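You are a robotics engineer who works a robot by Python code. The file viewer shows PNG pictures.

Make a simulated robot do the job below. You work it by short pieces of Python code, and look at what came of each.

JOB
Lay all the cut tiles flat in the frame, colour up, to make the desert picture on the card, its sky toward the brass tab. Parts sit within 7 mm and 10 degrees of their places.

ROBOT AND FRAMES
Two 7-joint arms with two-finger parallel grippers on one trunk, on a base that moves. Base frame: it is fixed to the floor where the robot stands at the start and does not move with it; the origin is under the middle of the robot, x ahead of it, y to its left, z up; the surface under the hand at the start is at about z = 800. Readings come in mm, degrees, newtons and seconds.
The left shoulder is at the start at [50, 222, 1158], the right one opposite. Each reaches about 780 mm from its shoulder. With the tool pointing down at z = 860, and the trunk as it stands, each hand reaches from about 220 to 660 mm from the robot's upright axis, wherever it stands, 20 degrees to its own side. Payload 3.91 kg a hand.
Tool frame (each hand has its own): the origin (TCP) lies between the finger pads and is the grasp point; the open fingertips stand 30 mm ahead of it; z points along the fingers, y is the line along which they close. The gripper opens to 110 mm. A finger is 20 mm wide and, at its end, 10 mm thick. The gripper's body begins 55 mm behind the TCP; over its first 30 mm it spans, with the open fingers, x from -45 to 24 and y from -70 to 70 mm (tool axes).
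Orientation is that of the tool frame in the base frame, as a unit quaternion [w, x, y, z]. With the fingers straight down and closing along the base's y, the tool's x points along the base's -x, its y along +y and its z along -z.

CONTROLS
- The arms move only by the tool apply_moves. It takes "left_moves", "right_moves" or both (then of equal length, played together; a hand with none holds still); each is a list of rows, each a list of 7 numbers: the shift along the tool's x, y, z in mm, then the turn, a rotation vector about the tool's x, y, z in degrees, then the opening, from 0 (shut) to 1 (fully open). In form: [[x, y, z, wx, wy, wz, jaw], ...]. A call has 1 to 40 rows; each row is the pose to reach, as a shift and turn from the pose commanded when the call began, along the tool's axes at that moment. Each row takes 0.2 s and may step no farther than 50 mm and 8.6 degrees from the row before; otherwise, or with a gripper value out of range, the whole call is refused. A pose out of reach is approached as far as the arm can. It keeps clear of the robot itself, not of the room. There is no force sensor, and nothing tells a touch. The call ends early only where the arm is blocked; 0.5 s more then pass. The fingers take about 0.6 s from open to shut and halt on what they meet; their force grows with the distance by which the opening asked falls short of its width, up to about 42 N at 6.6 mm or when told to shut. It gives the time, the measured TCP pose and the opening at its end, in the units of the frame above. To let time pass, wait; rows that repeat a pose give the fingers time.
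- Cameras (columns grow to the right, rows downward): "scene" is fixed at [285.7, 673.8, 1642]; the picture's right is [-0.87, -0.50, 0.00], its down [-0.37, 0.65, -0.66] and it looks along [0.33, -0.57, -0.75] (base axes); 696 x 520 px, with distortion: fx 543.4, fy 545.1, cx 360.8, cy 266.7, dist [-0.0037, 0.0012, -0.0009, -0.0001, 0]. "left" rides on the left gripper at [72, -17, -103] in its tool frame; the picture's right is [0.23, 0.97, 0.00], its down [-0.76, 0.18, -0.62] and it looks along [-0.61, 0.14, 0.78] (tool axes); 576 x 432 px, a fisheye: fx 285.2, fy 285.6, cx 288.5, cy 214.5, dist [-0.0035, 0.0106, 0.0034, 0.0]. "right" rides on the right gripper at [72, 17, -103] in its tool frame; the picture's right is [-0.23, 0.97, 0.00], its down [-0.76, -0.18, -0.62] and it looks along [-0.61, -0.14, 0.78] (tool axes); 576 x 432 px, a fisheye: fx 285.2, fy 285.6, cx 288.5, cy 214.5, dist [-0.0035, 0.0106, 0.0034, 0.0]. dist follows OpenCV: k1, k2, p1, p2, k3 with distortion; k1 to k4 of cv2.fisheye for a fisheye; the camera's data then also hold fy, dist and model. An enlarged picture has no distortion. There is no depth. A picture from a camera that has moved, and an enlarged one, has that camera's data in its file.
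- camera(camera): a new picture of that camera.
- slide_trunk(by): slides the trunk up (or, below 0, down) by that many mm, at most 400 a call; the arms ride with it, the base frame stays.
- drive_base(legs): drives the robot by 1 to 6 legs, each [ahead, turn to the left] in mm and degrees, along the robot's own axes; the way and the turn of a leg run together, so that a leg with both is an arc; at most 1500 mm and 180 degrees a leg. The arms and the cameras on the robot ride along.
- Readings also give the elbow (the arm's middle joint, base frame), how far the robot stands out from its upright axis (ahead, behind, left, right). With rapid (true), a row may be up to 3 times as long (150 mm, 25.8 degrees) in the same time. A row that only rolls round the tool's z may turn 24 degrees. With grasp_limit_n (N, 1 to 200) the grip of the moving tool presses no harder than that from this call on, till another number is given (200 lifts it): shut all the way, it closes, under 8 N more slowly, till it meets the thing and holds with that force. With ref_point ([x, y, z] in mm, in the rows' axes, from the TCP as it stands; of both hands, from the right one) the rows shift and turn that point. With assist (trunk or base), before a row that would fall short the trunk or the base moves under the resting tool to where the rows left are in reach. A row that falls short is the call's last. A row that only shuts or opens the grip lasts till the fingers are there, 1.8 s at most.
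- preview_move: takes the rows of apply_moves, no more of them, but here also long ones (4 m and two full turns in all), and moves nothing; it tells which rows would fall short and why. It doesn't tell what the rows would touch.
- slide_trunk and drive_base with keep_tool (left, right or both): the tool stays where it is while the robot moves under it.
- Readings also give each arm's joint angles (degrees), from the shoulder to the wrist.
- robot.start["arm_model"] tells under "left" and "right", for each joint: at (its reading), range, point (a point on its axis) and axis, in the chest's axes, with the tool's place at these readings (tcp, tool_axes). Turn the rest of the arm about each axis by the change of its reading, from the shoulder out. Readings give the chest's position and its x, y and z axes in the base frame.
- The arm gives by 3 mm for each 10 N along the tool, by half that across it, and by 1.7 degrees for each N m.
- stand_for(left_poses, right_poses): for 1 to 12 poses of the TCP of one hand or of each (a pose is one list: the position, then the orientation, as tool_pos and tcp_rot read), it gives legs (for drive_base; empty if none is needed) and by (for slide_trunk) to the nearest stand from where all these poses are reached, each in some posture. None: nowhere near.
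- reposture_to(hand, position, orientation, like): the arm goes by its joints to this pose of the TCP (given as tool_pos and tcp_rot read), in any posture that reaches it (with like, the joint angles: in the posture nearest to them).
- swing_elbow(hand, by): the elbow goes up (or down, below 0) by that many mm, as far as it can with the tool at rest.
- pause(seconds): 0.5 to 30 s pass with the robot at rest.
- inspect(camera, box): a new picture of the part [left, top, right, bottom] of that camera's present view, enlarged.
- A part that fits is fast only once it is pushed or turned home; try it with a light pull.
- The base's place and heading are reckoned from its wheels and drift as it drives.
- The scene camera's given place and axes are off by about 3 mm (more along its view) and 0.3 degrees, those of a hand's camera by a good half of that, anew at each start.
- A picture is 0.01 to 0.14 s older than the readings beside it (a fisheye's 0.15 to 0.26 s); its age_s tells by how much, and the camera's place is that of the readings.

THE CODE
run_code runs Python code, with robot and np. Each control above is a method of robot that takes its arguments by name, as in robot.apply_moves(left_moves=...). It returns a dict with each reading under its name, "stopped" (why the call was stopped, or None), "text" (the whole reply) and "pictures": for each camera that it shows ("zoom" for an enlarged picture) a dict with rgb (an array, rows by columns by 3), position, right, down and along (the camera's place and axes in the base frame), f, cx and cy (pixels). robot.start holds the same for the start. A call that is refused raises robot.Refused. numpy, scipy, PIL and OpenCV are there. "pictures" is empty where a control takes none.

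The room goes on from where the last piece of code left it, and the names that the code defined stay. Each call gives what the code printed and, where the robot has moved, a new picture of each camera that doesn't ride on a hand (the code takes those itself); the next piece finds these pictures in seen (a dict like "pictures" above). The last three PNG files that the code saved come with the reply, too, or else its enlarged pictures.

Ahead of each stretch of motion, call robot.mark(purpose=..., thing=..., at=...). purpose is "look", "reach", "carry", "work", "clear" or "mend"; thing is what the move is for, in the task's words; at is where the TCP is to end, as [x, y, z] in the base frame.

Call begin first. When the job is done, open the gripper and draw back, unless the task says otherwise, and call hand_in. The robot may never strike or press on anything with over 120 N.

Request:
begin()

```text
The code runs in /workdir/runs/start0.
t: 0.0
left_tool_pos: [269.4, 210.4, 1148.1]
left_tcp_rot: [0.001, 0.0, 1.0, 0.0]
left_opening: 110.2
left_joint angles: [-12.4, 127.8, 46.3, 130.1, -43.6, 85.9, -121.8]
left_elbow: [105.3, 449.6, 1342.7]
right_tool_pos: [462.9, -49.9, 1057.3]
right_tcp_rot: [0.0, 0.001, 1.0, 0.0]
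right_opening: 110.1
right_joint angles: [96.3, 19.3, -81.7, 85.7, -84.8, 100.8, -112.7]
right_elbow: [336.1, -302.0, 1192.4]
trunk travel left (down, up): [-400.0, 82.0]
robot x, y, heading: [0.9, -0.1, 0.2]
stands out: [508.0, 293.0, 518.0, 365.0]
chest position: [0.3, -0.3, 1158.2]
chest axes: [[1.0, 0.0, 0.0], [0.0, 1.0, 0.0], [0.0, 0.0, 1.0]]
at 0 s; pictures: scene
```

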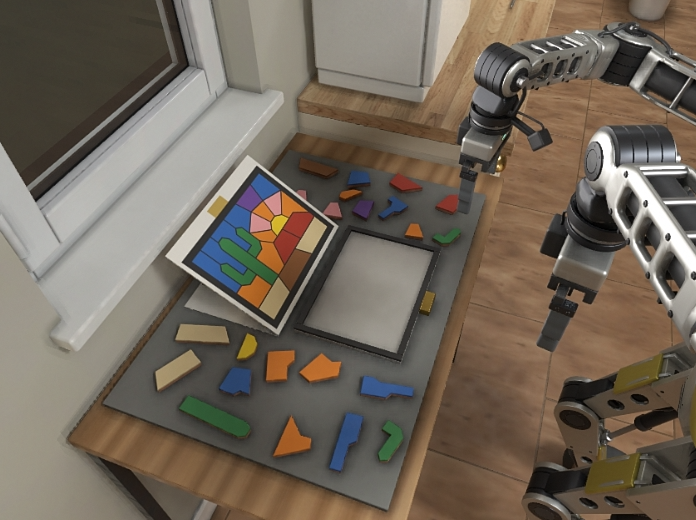

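```python
print(robot.start.keys())
for k,v in robot.start.items():
    if k not in('pictures',): print(k, v)
p=robot.start['pictures']['scene']
print({k:v for k,v in p.items() if k!='rgb'})
from PIL import Image
import cv2
def save(p,name,scale=1):
    im=Image.fromarray(p['rgb'] if isinstance(p,dict) else p)
    if scale!=1: im=im.resize((int(im.width*scale),int(im.height*scale)),Image.LANCZOS)
    im.save(name)
l=robot.camera(camera='left'); r=robot.camera(camera='right')
print(l['text'])
save(l['pictures']['left'],'l.png',2); save(r['pictures']['right'],'r.png',2)
z=robot.inspect(camera='scene',box=[160,145,350,340])
print({k:v for k,v in z['pictures']['zoom'].items() if k!='rgb'}, z['pictures']['zoom']['rgb'].shape)
save(z['pictures']['zoom'],'z.png')
```

```text
dict_keys(['stopped', 'text', 't', 'left_tool_pos', 'left_tcp_rot', 'left_opening', 'left_joint angles', 'left_elbow', 'right_tool_pos', 'right_tcp_rot', 'right_opening', 'right_joint angles', 'right_elbow', 'trunk travel left (down, up)', 'robot x, y, heading', 'stands out', 'chest position', 'chest axes', 'pictures', 'arm_model'])
stopped None
text t: 0.0
left_tool_pos: [269.4, 210.4, 1148.1]
left_tcp_rot: [0.001, 0.0, 1.0, 0.0]
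left_opening: 110.2
left_joint angles: [-12.4, 127.8, 46.3, 130.1, -43.6, 85.9, -121.8]
left_elbow: [105.3, 449.6, 1342.7]
right_tool_pos: [462.9, -49.9, 1057.3]
right_tcp_rot: [0.0, 0.001, 1.0, 0.0]
right_opening: 110.1
right_joint angles: [96.3, 19.3, -81.7, 85.7, -84.8, 100.8, -112.7]
right_elbow: [336.1, -302.0, 1192.4]
trunk travel left (down, up): [-400.0, 82.0]
robot x, y, heading: [0.9, -0.1, 0.2]
stands out: [508.0, 293.0, 518.0, 365.0]
chest position: [0.3, -0.3, 1158.2]
chest axes: [[1.0, 0.0, 0.0], [0.0, 1.0, 0.0], [0.0, 0.0, 1.0]]
t 0.0
left_tool_pos [269.4, 210.4, 1148.1]
left_tcp_rot [0.001, 0.0, 1.0, 0.0]
left_opening 110.2
left_joint angles [-12.4, 127.8, 46.3, 130.1, -43.6, 85.9, -121.8]
left_elbow [105.3, 449.6, 1342.7]
right_tool_pos [462.9, -49.9, 1057.3]
right_tcp_rot [0.0, 0.001, 1.0, 0.0]
right_opening 110.1
right_joint angles [96.3, 19.3, -81.7, 85.7, -84.8, 100.8, -112.7]
right_elbow [336.1, -302.0, 1192.4]
trunk travel left (down, up) [-400.0, 82.0]
robot x, y, heading [0.9, -0.1, 0.2]
stands out [508.0, 293.0, 518.0, 365.0]
chest position [0.3, -0.3, 1158.2]
chest axes [[1.0, 0.0, 0.0], [0.0, 1.0, 0.0], [0.0, 0.0, 1.0]]
arm_model {'left': {'at': [-12.41, 127.81, 46.31, 130.07, -43.61, 85.86, -121.81], 'range': [[-66.0, 170.0], [-23.0, 147.0], [-147.0, 147.0], [2.0, 144.0], [-164.0, 164.0], [-115.0, 115.0], [-172.0, 172.0]], 'point': [[50.0, 157.8, 0.0], [50.0, 222.2, 0.0], [61.8, 292.8, 53.5], [105.1, 448.5, 186.4], [165.9, 376.7, 194.2], [268.8, 210.7, 180.1], [268.8, 210.7, 125.1]], 'axis': [[0.0, -1.0, 0.0], [0.9766, 0.0, -0.2149], [-0.1317, -0.79, -0.5988], [0.5889, 0.4235, -0.6884], [-0.5255, 0.8478, 0.072], [0.8499, 0.5269, -0.0005], [0.0003, 0.0005, 1.0]], 'slides': [False, False, False, False, False, False, False], 'tcp': [268.7, 210.6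, -9.9], 'tool_axes': [[-1.0, 0.0002, 0.0003], [0.0002, 1.0, -0.0005], [-0.0003, -0.0005, -1.0]]}, 'right': {'at': [96.3, 19.3, -81.67, 85.66, -84.76, 100.79, -112.69], 'range': [[-66.0, 170.0], [-23.0, 147.0], [-147.0, 147.0], [2.0, 144.0], [-164.0, 164.0], [-115.0, 115.0], [-172.0, 172.0]], 'point': [[50.0, -157.8, 0.0], [50.0, -222.2, 0.0], [133.8, -251.7, 9.2], [335.4, -301.9, 34.4], [388.6, -226.4, 53.5], [462.9, -49.0, 90.1], [462.8, -49.0, 35.1]], 'axis': [[0.0, -1.0, 0.0], [0.1097, 0.0, -0.994], [0.9381, -0.3305, 0.1035], [-0.1561, -0.1368, 0.9782], [0.3793, 0.9061, 0.1872], [-0.9224, 0.3861, 0.0001], [-0.0001, 0.0, -1.0]], 'slides': [False, False, False, False, False, False, False], 'tcp': [462.8, -49.0, -99.9], 'tool_axes': [[-1.0, 0.0004, 0.0001], [0.0004, 1.0, 0.0], [-0.0001, 0.0, -1.0]]}}
{'position': array([ 285.7,  673.8, 1642. ]), 'right': array([-0.8683, -0.496 ,  0.    ]), 'down': array([-0.3726,  0.6524, -0.66  ]), 'along': array([ 0.3273, -0.5731, -0.7513]), 'f': 543.4, 'cx': 360.8, 'cy': 266.7, 'fy': 545.1, 'dist': array([-0.0037,  0.0012, -0.0009, -0.0001,  0.    ]), 'model': 'radial', 'age_s': 0.051}
taken
{'position': array([ 285.7,  673.8, 1642. ]), 'right': array([-0.8683, -0.496 ,  0.    ]), 'down': array([-0.3726,  0.6524, -0.66  ]), 'along': array([ 0.3273, -0.5731, -0.7513]), 'f': 1445.0, 'cx': 629.4, 'cy': 322.4, 'age_s': 0.051} (517, 696, 3)
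at 0 s; pictures: l.png, r.png, z.png
```

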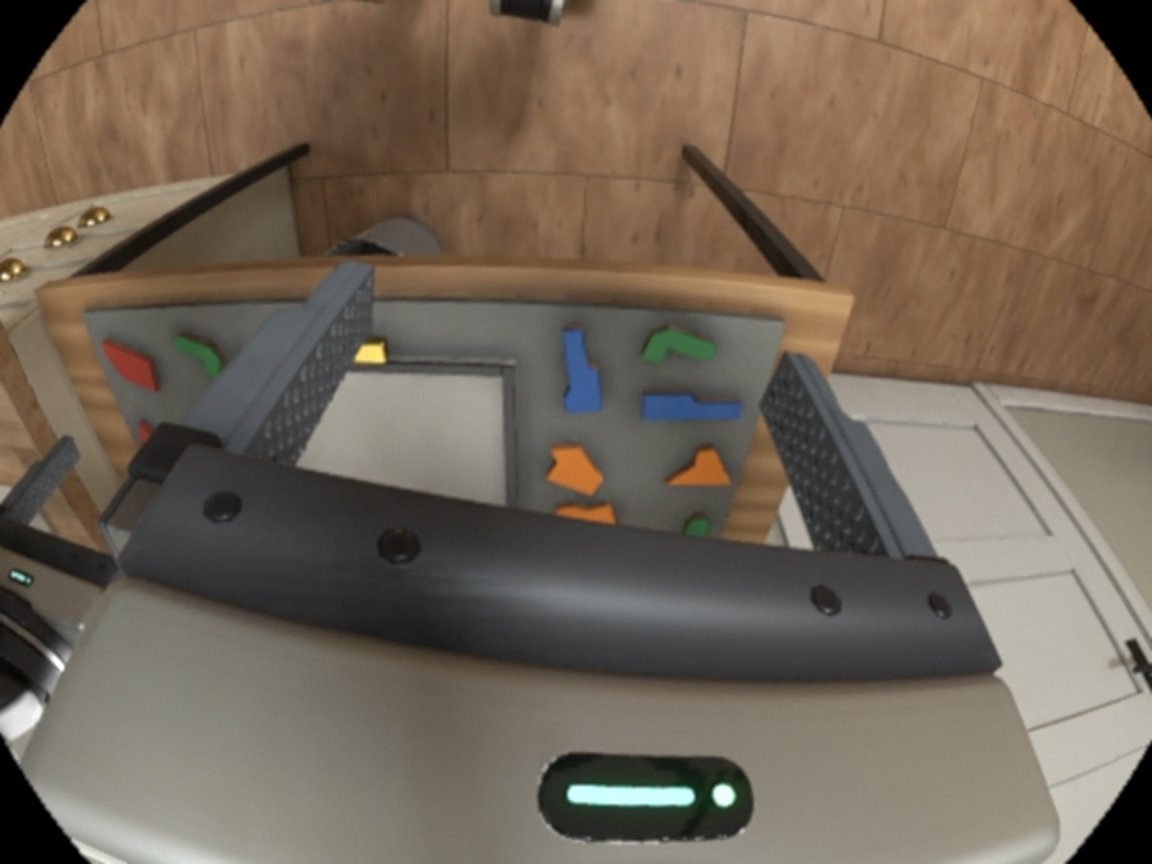

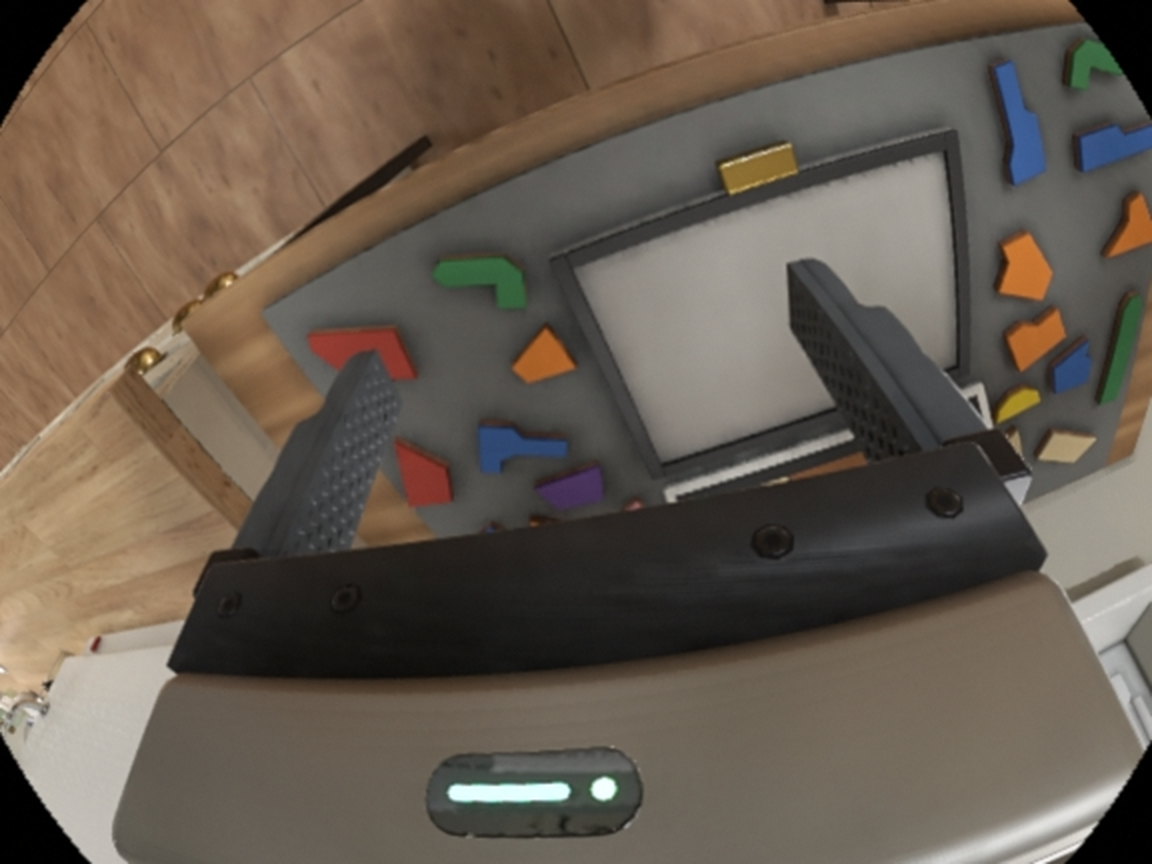

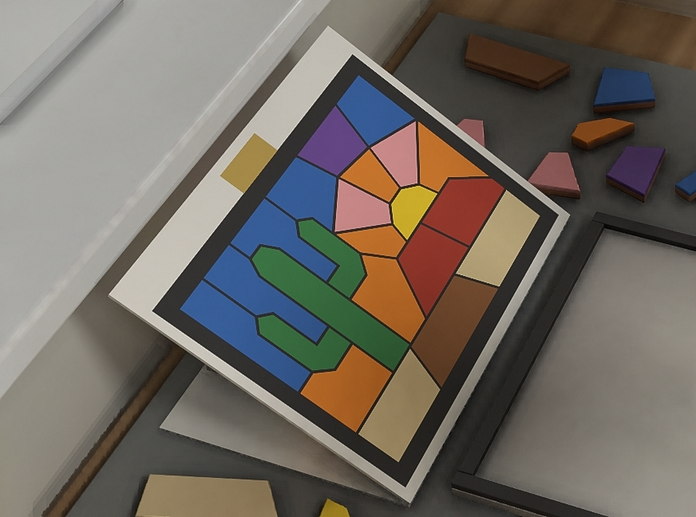

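```python
def proj(p,P):
    P=np.asarray(P,float); d=P-p['position']
    x=d@p['right']; y=d@p['down']; z=d@p['along']
    f=p['f']; fy=p.get('fy',f); m=p.get('model',None)
    a=x/z;b=y/z
    if m=='radial':
        k1,k2,p1,p2,k3=p['dist']; r2=a*a+b*b; s=1+k1*r2+k2*r2**2+k3*r2**3
        a,b=a*s+2*p1*a*b+p2*(r2+2*a*a), b*s+p1*(r2+2*b*b)+2*p2*a*b
    elif m is not None:
        k=p['dist']; r=np.hypot(x,y); th=np.arctan2(r,z)
        td=th*(1+k[0]*th**2+k[1]*th**4+k[2]*th**6+k[3]*th**8)
        a=td*x/np.maximum(r,1e-9); b=td*y/np.maximum(r,1e-9)
    return np.stack([f*a+p['cx'],fy*b+p['cy']],-1)
def ray(p,uv):
    uv=np.asarray(uv,float); f=p['f']; fy=p.get('fy',f); m=p.get('model',None)
    a=(uv[...,0]-p['cx'])/f; b=(uv[...,1]-p['cy'])/fy
    c=np.ones_like(a)
    if m=='radial':
        o=cv2.undistortPoints(np.stack([a,b],-1).reshape(-1,1,2),np.eye(3),np.array(p['dist'])).reshape(a.shape+(2,)); a=o[...,0]; b=o[...,1]
    elif m is not None:
        k=p['dist']; td=np.hypot(a,b); th=td.copy()
        for i in range(20): th=td/(1+k[0]*th**2+k[1]*th**4+k[2]*th**6+k[3]*th**8)
        s=np.sin(th)/np.maximum(td,1e-9); a=a*s; b=b*s; c=np.cos(th)
    d=a[...,None]*p['right']+b[...,None]*p['down']+c[...,None]*p['along']
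    return d/np.linalg.norm(d,axis=-1,keepdims=True)
def hit(p,uv,z):
    d=ray(p,uv); t=(z-p['position'][2])/d[...,2]
    return p['position']+d*t[...,None]
def scene_mosaic(u0,v0,u1,v1,S=6):
    # virtual undistorted camera at S times
    base=robot.camera(camera='scene')['pictures']['scene']
    W=int((u1-u0)*S);H=int((v1-v0)*S)
    cam={k:base[k] for k in('position','right','down','along')}
    cam.update(f=543.4*S,cx=(360.8-u0)*S,cy=(266.7-v0)*S)
    acc=np.zeros((H,W,3));wt=np.zeros((H,W))
    w=696/S;h=520/S
    nx=max(1,int(np.ceil((u1-u0-w)/(w-10)))+1); ny=max(1,int(np.ceil((v1-v0-h)/(h-10)))+1)
    for a in np.linspace(u0,max(u0,u1-w),nx):
        for b in np.linspace(v0,max(v0,v1-h),ny):
            z=robot.inspect(camera='scene',box=[int(a),int(b),int(a+w),int(b+h)])['pictures']['zoom']
            s=cam['f']/z['f']
            M=np.array([[s,0,cam['cx']-s*z['cx']],[0,s,cam['cy']-s*z['cy']]])
            hh,ww=z['rgb'].shape[:2]
            m=np.minimum(np.minimum(np.arange(hh),np.arange(hh)[::-1])[:,None],np.minimum(np.arange(ww),np.arange(ww)[::-1])[None]).astype(np.float32)
            m=np.clip(m-1,0,40)
            mw=cv2.warpAffine(m,M,(W,H))
            acc+=cv2.warpAffine(z['rgb'],M,(W,H),flags=cv2.INTER_CUBIC)*mw[...,None]; wt+=mw
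    cam['rgb']=(acc/np.maximum(wt,1e-6)[...,None]).clip(0,255).astype(np.uint8)
    return cam
def ortho(p,x0,x1,y0,y1,z,res=0.5):
    # picture: up = +x, left = +y
    xs=np.arange(x1,x0,-res); ys=np.arange(y1,y0,-res)
    X,Y=np.meshgrid(xs,ys,indexing='ij')
    uv=proj(p,np.stack([X,Y,np.full_like(X,z)],-1)).astype(np.float32)
    return cv2.remap(p['rgb'],uv[...,0],uv[...,1],cv2.INTER_LINEAR)
import time
t0=time.time()
M0=scene_mosaic(90,135,500,515)
print(time.time()-t0, M0['rgb'].shape)
save(M0,'m0.png',0.7)
save(ortho(M0,250,850,-450,450,800,0.5),'o0.png')
L0=l['pictures']['left'];R0=r['pictures']['right']
for q in(L0,R0): print({k:v for k,v in q.items() if k!='rgb'})
```

```text
36.57055377960205 (2280, 2460, 3)
{'position': array([ 195.9,  193.3, 1252.4]), 'right': array([-0.2265,  0.974 , -0.0012]), 'down': array([0.7611, 0.1777, 0.6238]), 'along': array([ 0.6078,  0.1403, -0.7816]), 'f': 285.2, 'cx': 288.5, 'cy': 214.5, 'fy': 285.6, 'dist': array([-0.0035,  0.0106,  0.0034,  0.    ]), 'model': 'fisheye', 'age_s': 0.251}
{'position': array([ 389.6,  -31.9, 1160.9]), 'right': array([ 2.263e-01,  9.741e-01, -7.000e-04]), 'down': array([ 0.7621, -0.1767,  0.6229]), 'along': array([ 0.6066, -0.1415, -0.7823]), 'f': 285.2, 'cx': 288.5, 'cy': 214.5, 'fy': 285.6, 'dist': array([-0.0035,  0.0106,  0.0034,  0.    ]), 'model': 'fisheye', 'age_s': 0.22}
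at 0 s; pictures: m0.png, o0.png
```

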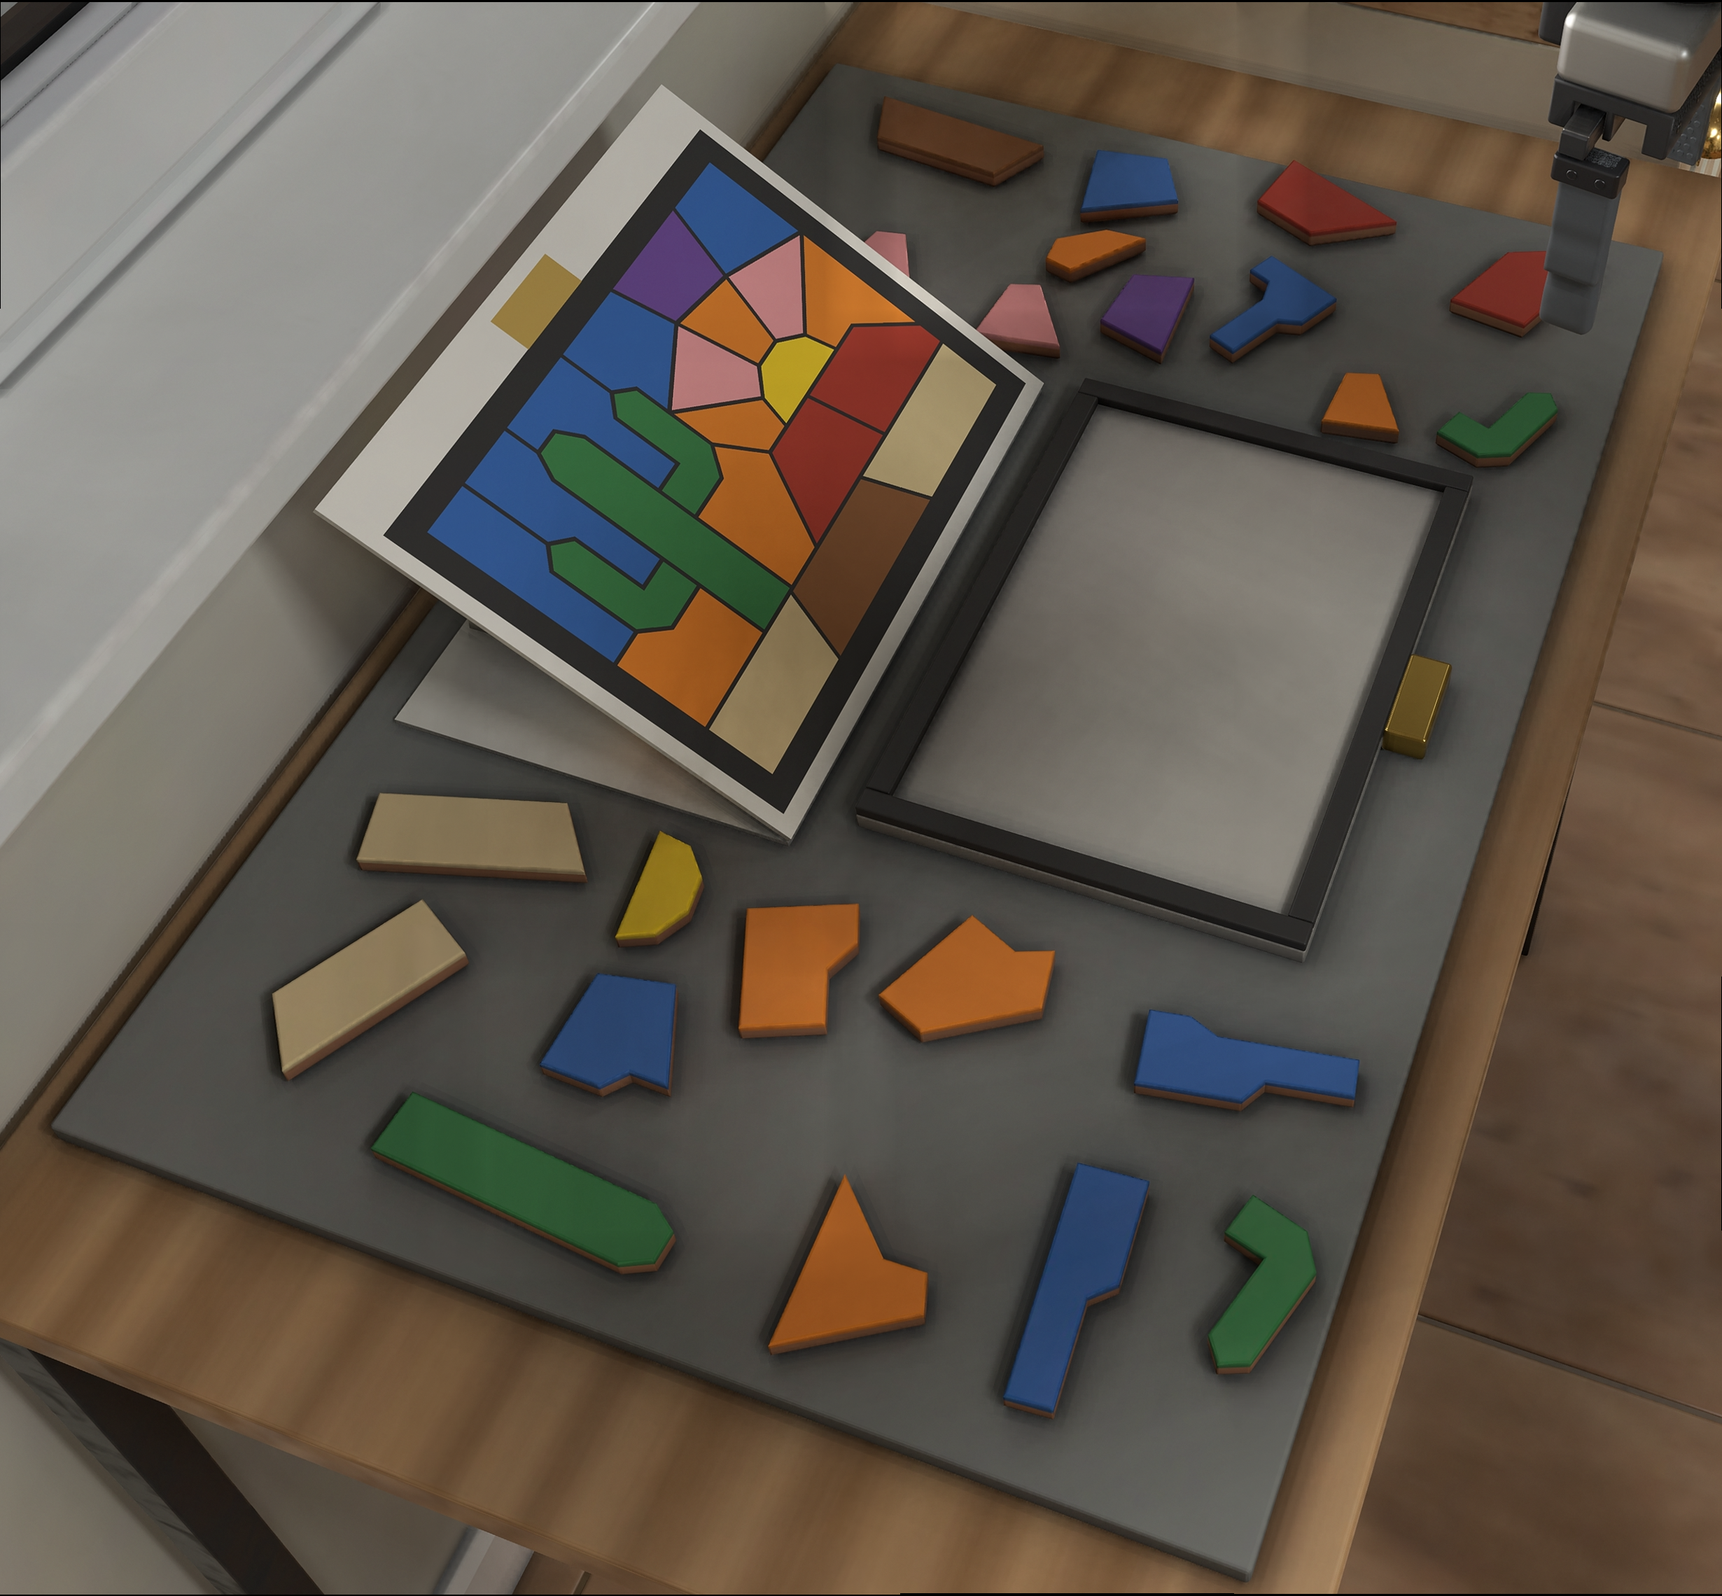

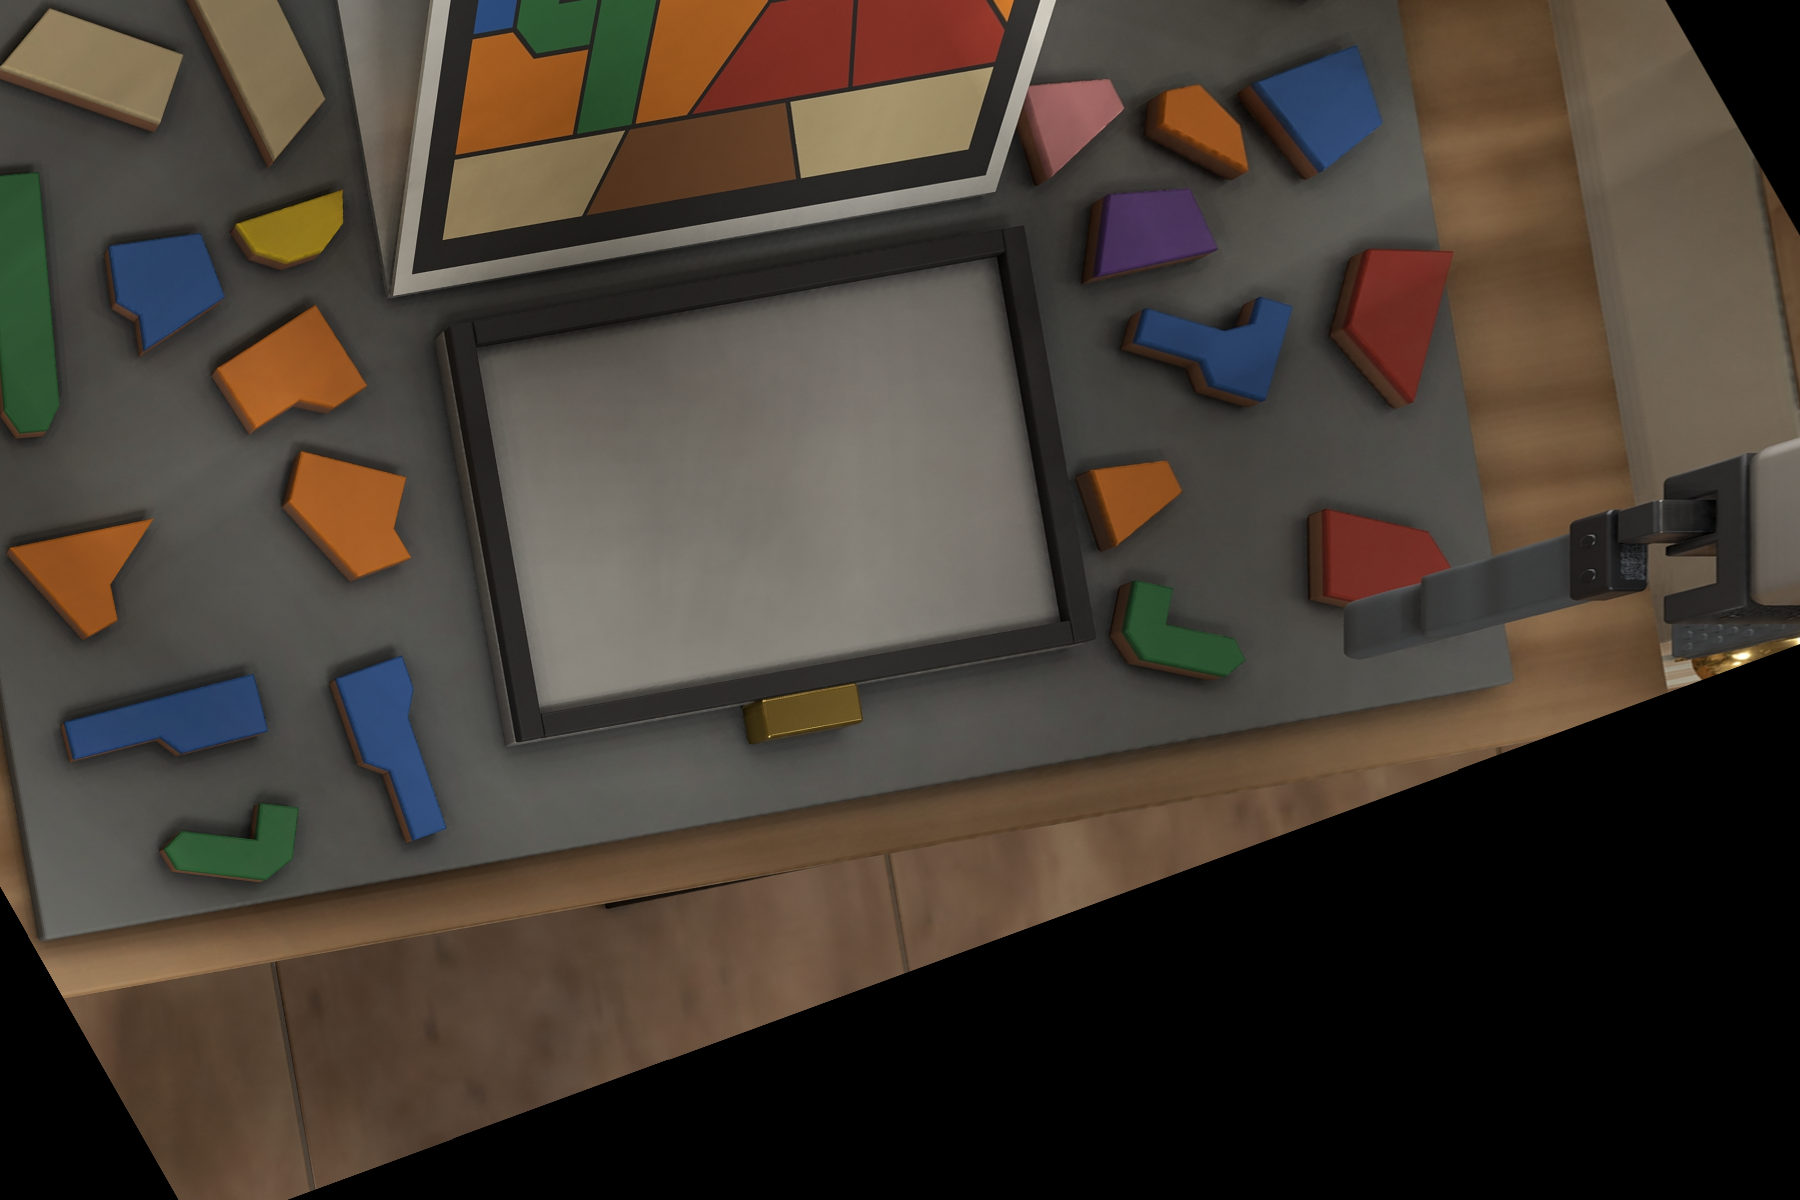

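```python
import pickle
def zoom(cam,box):
    return robot.inspect(camera=cam,box=[int(b) for b in box])['pictures']['zoom']
RZ=[zoom('right',b) for b in ([200,100,320,190],[140,140,270,260],[220,190,340,280],[340,50,440,125],[440,20,560,110],[470,100,576,190],[470,160,576,250])]
for q in RZ: print({k:v for k,v in q.items() if k!='rgb'},q['rgb'].shape)
def tile_imgs(ims,n):
    h=max(i.shape[0] for i in ims); w=max(i.shape[1] for i in ims)
    rows=(len(ims)+n-1)//n
    o=np.zeros((rows*h,n*w,3),np.uint8)
    for k,i in enumerate(ims): o[(k//n)*h:(k//n)*h+i.shape[0],(k%n)*w:(k%n)*w+i.shape[1]]=i
    return o
save(tile_imgs([q['rgb'] for q in RZ],3),'rz.png')
LZ=[zoom('left',b) for b in ([255,150,335,215],[310,150,390,215],[260,200,380,275],[60,40,360,160])]
save(tile_imgs([q['rgb'] for q in LZ],2),'lz.png')
pickle.dump(dict(M0=M0,RZ=RZ,LZ=LZ,L0=L0,R0=R0),open('start.pkl','wb'))
save(M0['rgb'][100:1250,420:1550],'card.png',1.5)
```

```text
{'position': array([ 389.6,  -31.9, 1160.9]), 'right': array([ 2.263e-01,  9.741e-01, -7.000e-04]), 'down': array([ 0.7621, -0.1767,  0.6229]), 'along': array([ 0.6066, -0.1415, -0.7823]), 'f': 1259.6, 'cx': 428.2, 'cy': 618.9, 'age_s': 0.22} (576, 576, 3)
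{'position': array([ 389.6,  -31.9, 1160.9]), 'right': array([ 2.263e-01,  9.741e-01, -7.000e-04]), 'down': array([ 0.7621, -0.1767,  0.6229]), 'along': array([ 0.6066, -0.1415, -0.7823]), 'f': 1099.3, 'cx': 647.1, 'cy': 352.7, 'age_s': 0.22} (576, 576, 3)
{'position': array([ 389.6,  -31.9, 1160.9]), 'right': array([ 2.263e-01,  9.741e-01, -7.000e-04]), 'down': array([ 0.7621, -0.1767,  0.6229]), 'along': array([ 0.6066, -0.1415, -0.7823]), 'f': 1322.1, 'cx': 329.8, 'cy': 188.3, 'age_s': 0.22} (576, 576, 3)
{'position': array([ 389.6,  -31.9, 1160.9]), 'right': array([ 2.263e-01,  9.741e-01, -7.000e-04]), 'down': array([ 0.7621, -0.1767,  0.6229]), 'along': array([ 0.6066, -0.1415, -0.7823]), 'f': 1190.4, 'cx': -224.9, 'cy': 917.2, 'age_s': 0.22} (576, 576, 3)
{'position': array([ 389.6,  -31.9, 1160.9]), 'right': array([ 2.263e-01,  9.741e-01, -7.000e-04]), 'down': array([ 0.7621, -0.1767,  0.6229]), 'along': array([ 0.6066, -0.1415, -0.7823]), 'f': 335.3, 'cx': -143.2, 'cy': 718.8, 'age_s': 0.22} (576, 576, 3)
{'position': array([ 389.6,  -31.9, 1160.9]), 'right': array([ 2.263e-01,  9.741e-01, -7.000e-04]), 'down': array([ 0.7621, -0.1767,  0.6229]), 'along': array([ 0.6066, -0.1415, -0.7823]), 'f': 604.5, 'cx': -447.9, 'cy': 521.6, 'age_s': 0.22} (576, 576, 3)
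{'position': array([ 389.6,  -31.9, 1160.9]), 'right': array([ 2.263e-01,  9.741e-01, -7.000e-04]), 'down': array([ 0.7621, -0.1767,  0.6229]), 'along': array([ 0.6066, -0.1415, -0.7823]), 'f': 684.4, 'cx': -505.9, 'cy': 324.2, 'age_s': 0.22} (576, 576, 3)
at 0 s; pictures: rz.png, lz.png, card.png
```

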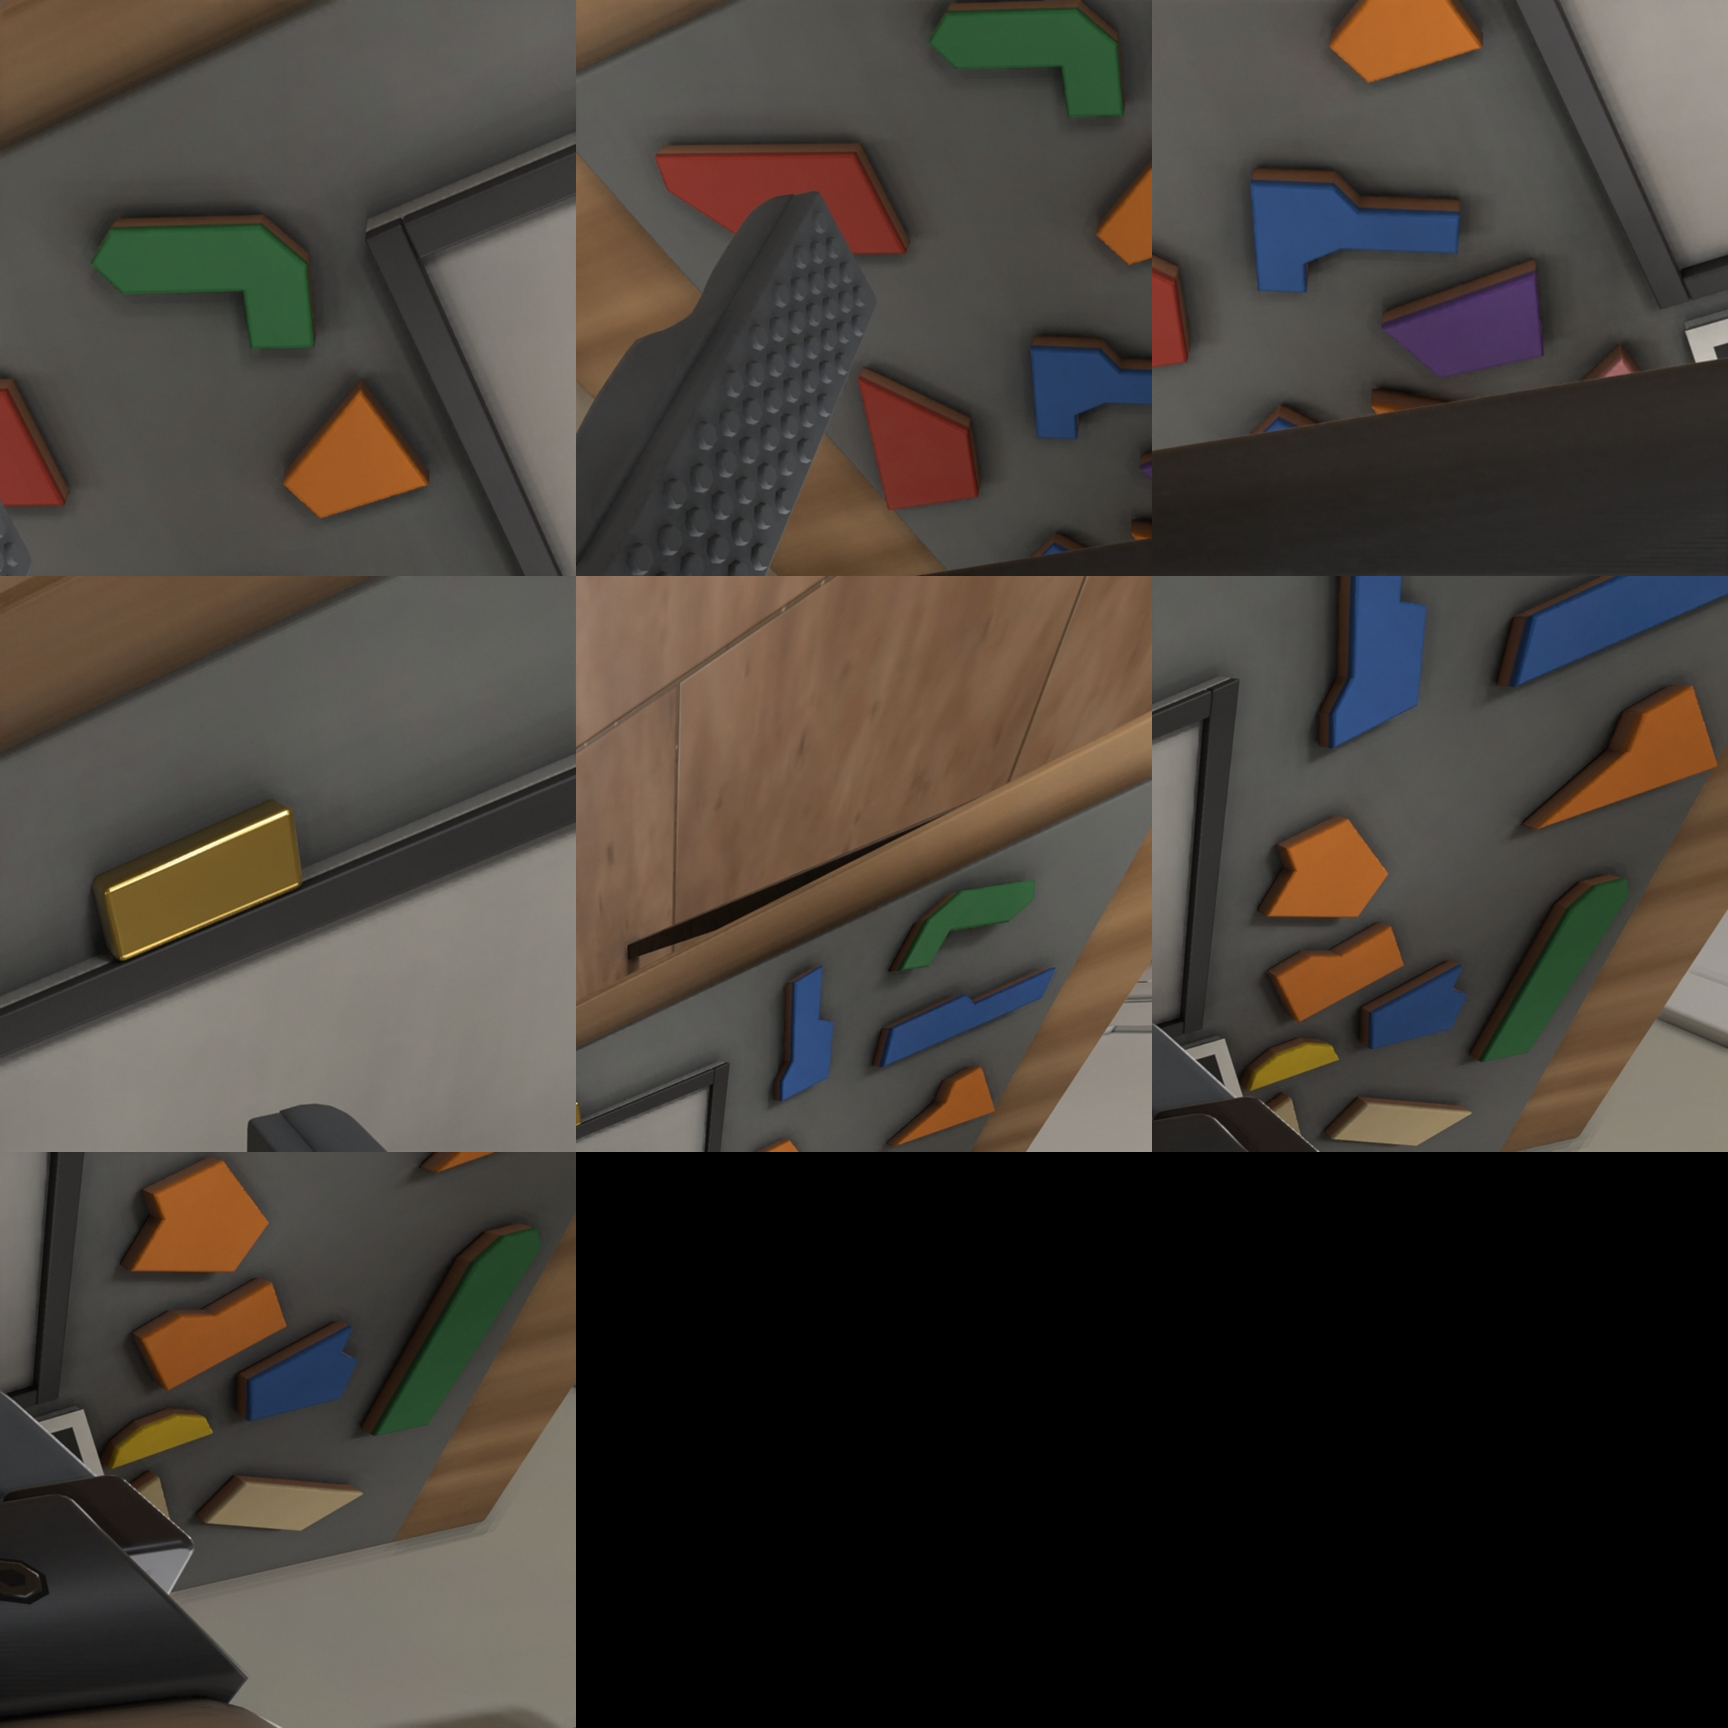

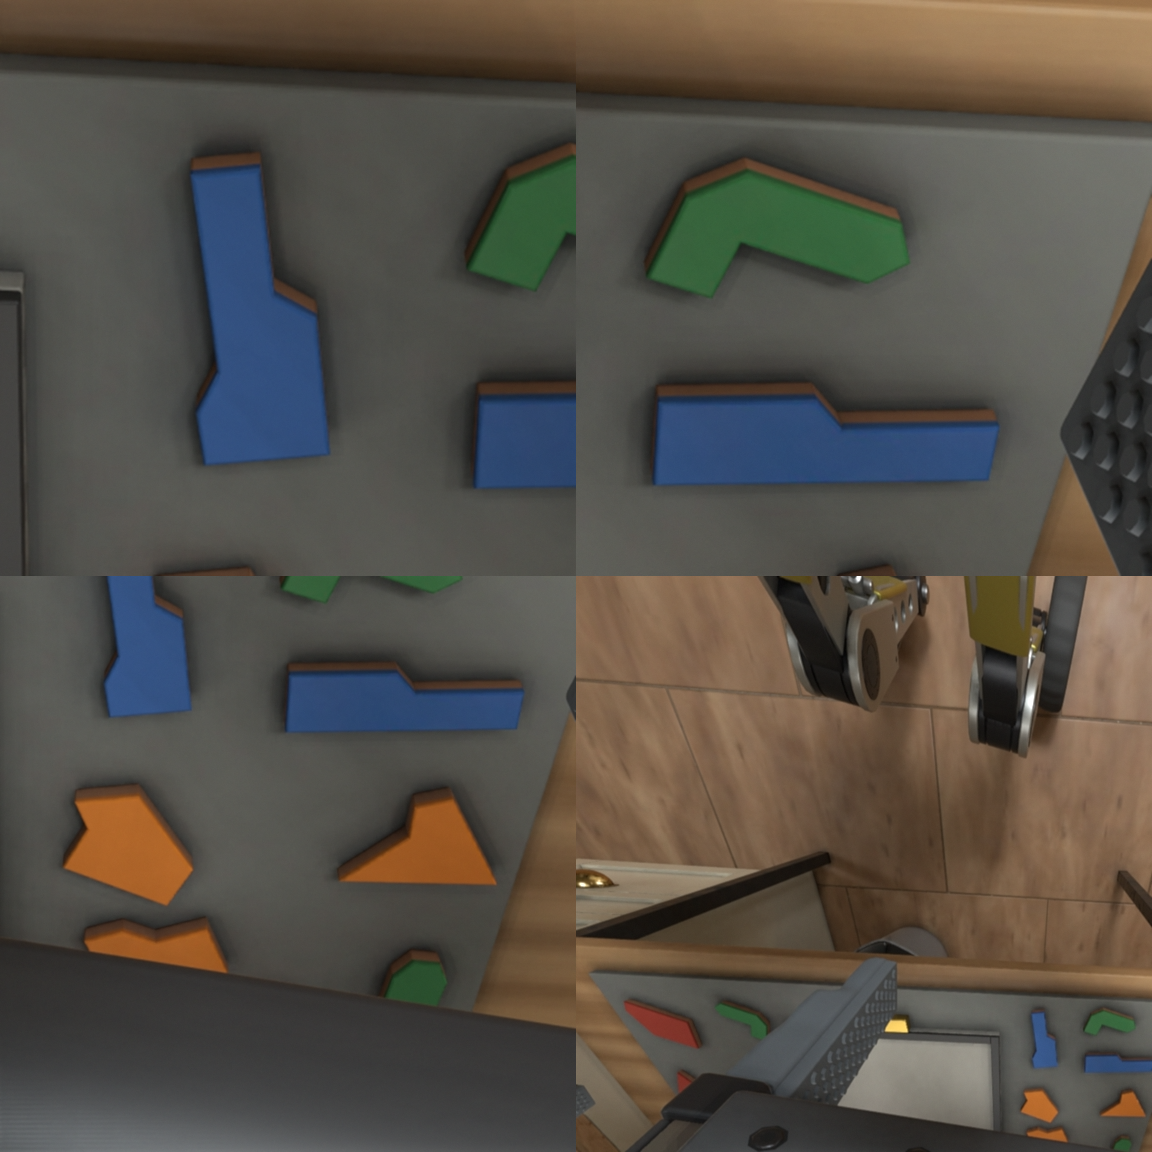

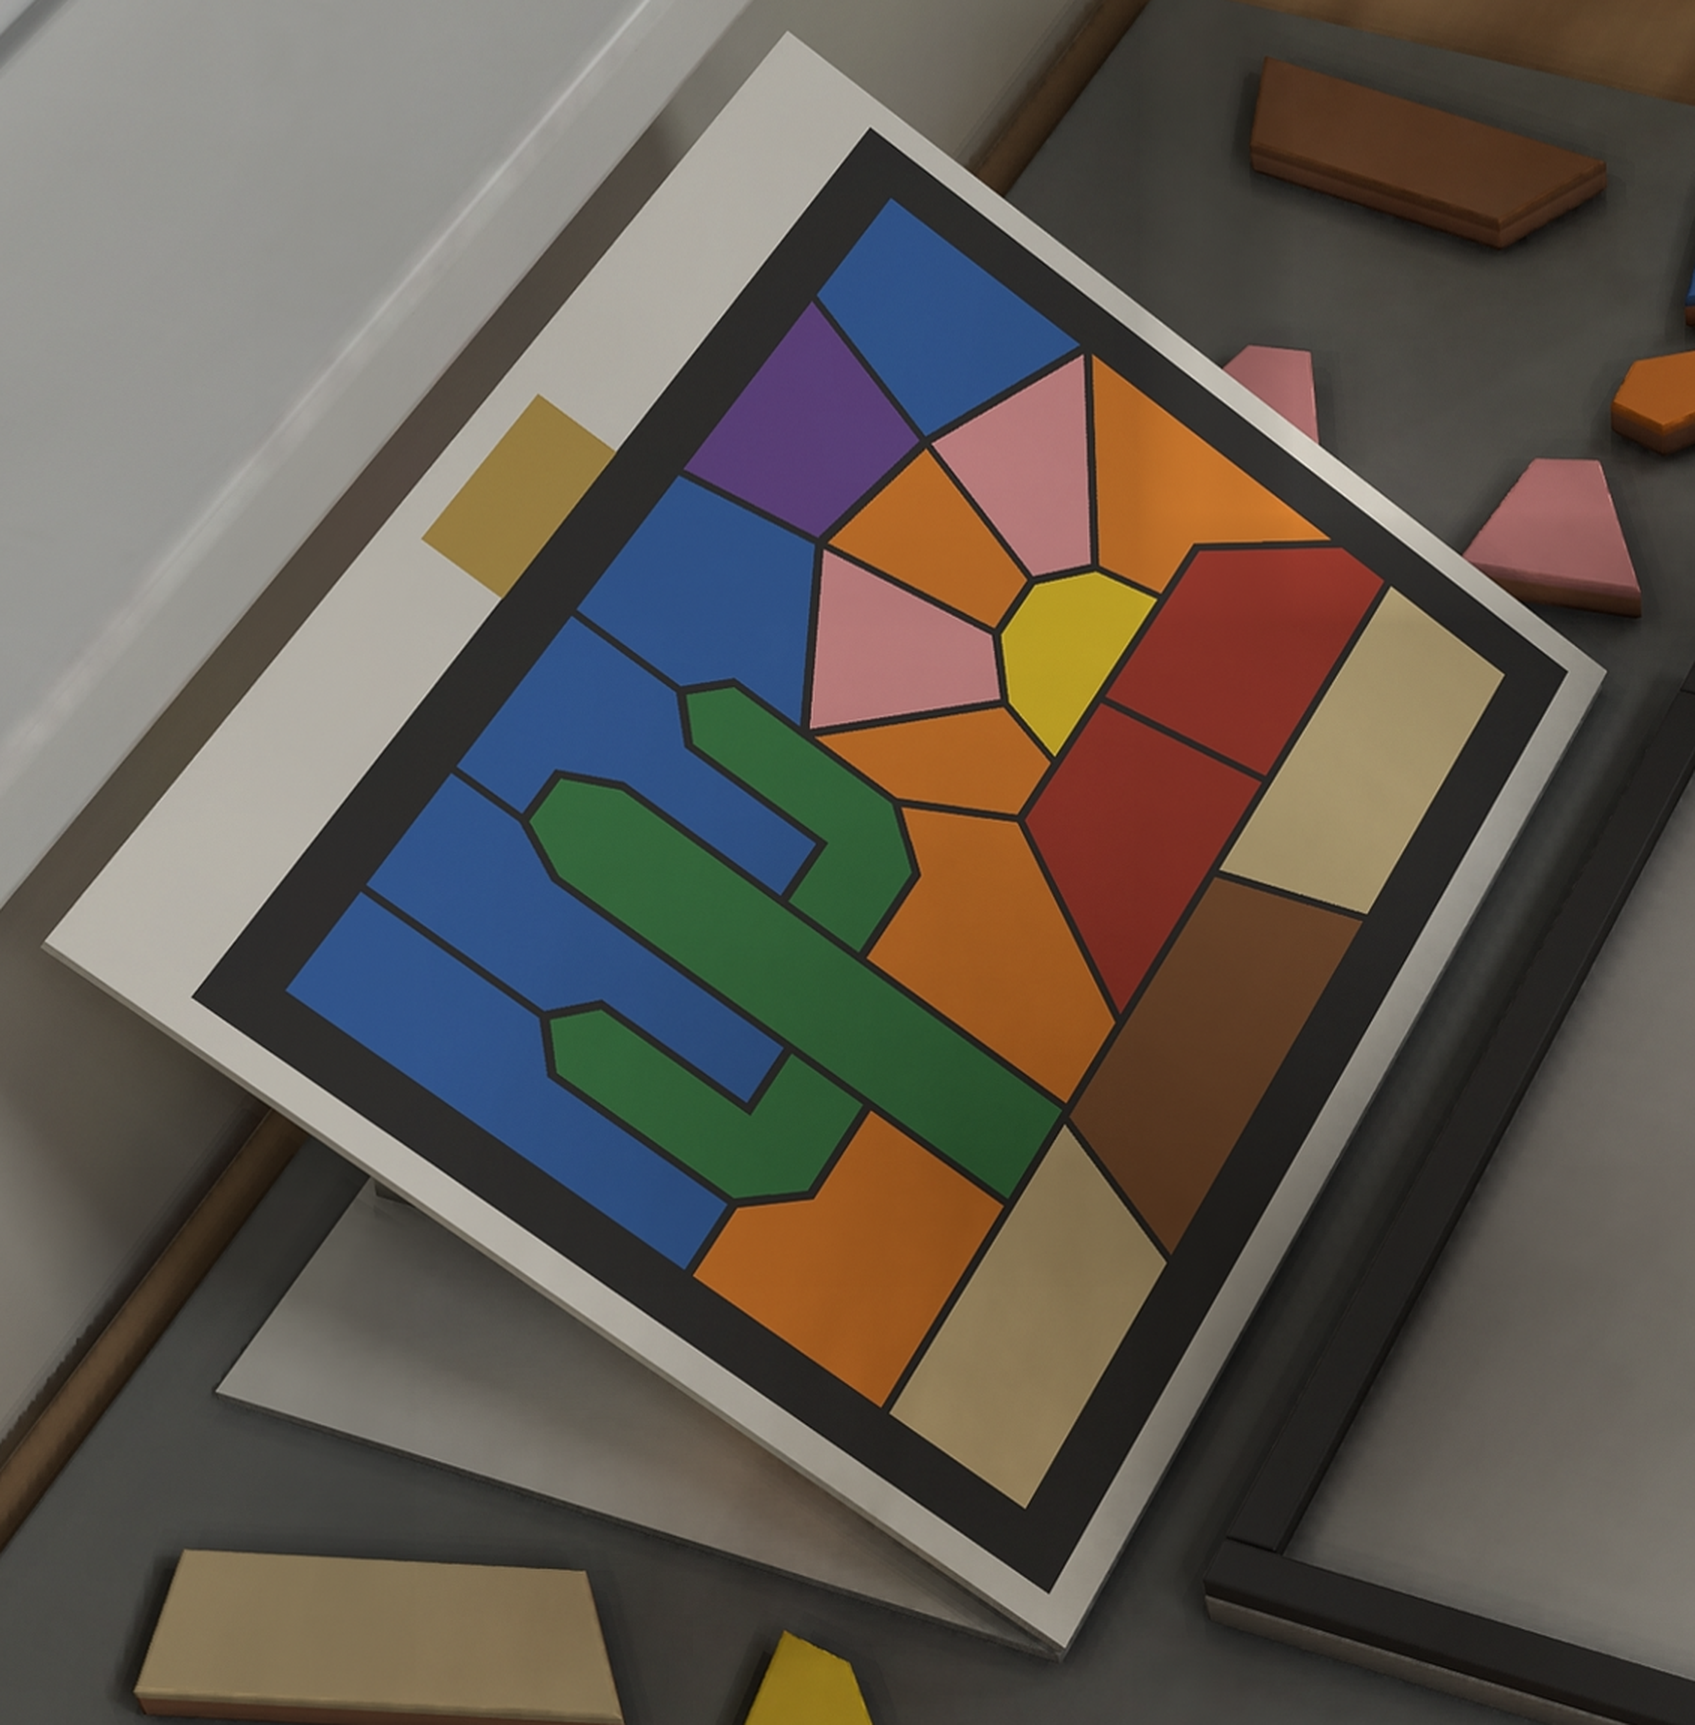

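```python
def tri(obs):
    A=np.zeros((3,3));b=np.zeros(3)
    ds=[]
    for p,uv in obs:
        d=ray(p,np.array(uv,float)); Q=np.eye(3)-np.outer(d,d); A+=Q; b+=Q@p['position']; ds.append((Q,p['position']))
    X=np.linalg.solve(A,b)
    return X.round(1),[round(float(np.linalg.norm(Q@(X-c))),1) for Q,c in ds]
m=lambda u,v:(M0,(u/0.7,v/0.7))
for a,b in [((93,263),(1551,394)),((124,293),(1532,393)),((243,291),(1489,429)),((251,348),(1455,412)),((314,346),(1438,432)),((307,265),(1478,457)),((285,484),(1379,374)),((321,517),(1345,374)),((428,484),(1323,421)),((361,390),(1398,430))]:
    print(tri([(RZ[0],a),m(*b)]))
for a,b in [((205,463),(1150,1011)),((329,454),(1135,1084)),((192,173),(1358,1060)),((261,168),(1355,1097))]:
    print(tri([(LZ[0],a),m(*b)]))
for a,b in [((654-576,485),(1079,1163)),((989-576,479),(1005,1399)),((998-576,424),(1055,1408))]:
    print(tri([(LZ[1],a),m(*b)]))
c=lambda u,v:(420+u/1.5,100+v/1.5)
src=np.float32([c(286,990),c(891,198),c(1505,674),c(1025,1508)])
W_,H_=260,180
Hh=cv2.getPerspectiveTransform(src,np.float32([[0,0],[W_,0],[W_,H_],[0,H_]])*6+120)
CARD=cv2.warpPerspective(M0['rgb'],Hh,(W_*6+240,H_*6+240),flags=cv2.INTER_CUBIC)
save(CARD,'cardflat.png')
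# aspect from the homography
d=ray(M0,src.astype(float))
a=np.linalg.solve(np.stack([d[1],d[3],-d[2]],1),d[0])
P=np.array([d[0],d[1]*a[0],d[2]*a[2],d[3]*a[1]])
print(np.linalg.norm(P[1]-P[0])/np.linalg.norm(P[3]-P[0]), np.dot(P[1]-P[0],P[3]-P[0])/np.linalg.norm(P[1]-P[0])/np.linalg.norm(P[3]-P[0]))
save(M0['rgb'][500:1420,1180:2160],'fr.png',1.8)
```

```text
(array([ 514. , -161.2,  809.5]), [2.9, 2.9])
(array([ 523. , -154.9,  811.8]), [2.0, 2.0])
(array([ 531.5, -121.1,  810.5]), [2.6, 2.6])
(array([ 551.7, -125.5,  807.8]), [3.4, 3.4])
(array([ 553. , -105.6,  810.9]), [2.6, 2.6])
(array([ 528.2, -100.4,  810.4]), [2.7, 2.7])
(array([ 598. , -129. ,  810.6]), [2.2, 2.2])
(array([ 614. , -121.5,  809.3]), [2.1, 2.1])
(array([607.7, -83. , 811.8]), [1.9, 1.9])
(array([570.6, -95.6, 811.9]), [3.0, 3.0])
(array([517.5, 257.9, 816.9]), [0.5, 0.5])
(array([506.3, 289.9, 817.6]), [0.6, 0.6])
(array([433.3, 235.5, 815. ]), [0.3, 0.3])
(array([427. , 251.6, 816.7]), [0.1, 0.1])
(array([507.7, 331.1, 818.9]), [0.2, 0.2])
(array([483.6, 423.9, 819.4]), [0.0, 0.0])
(array([465.5, 418.2, 819.7]), [0.7, 0.7])
1.4467356585007476 -0.002442300997998693
at 0 s; pictures: cardflat.png, fr.png
```

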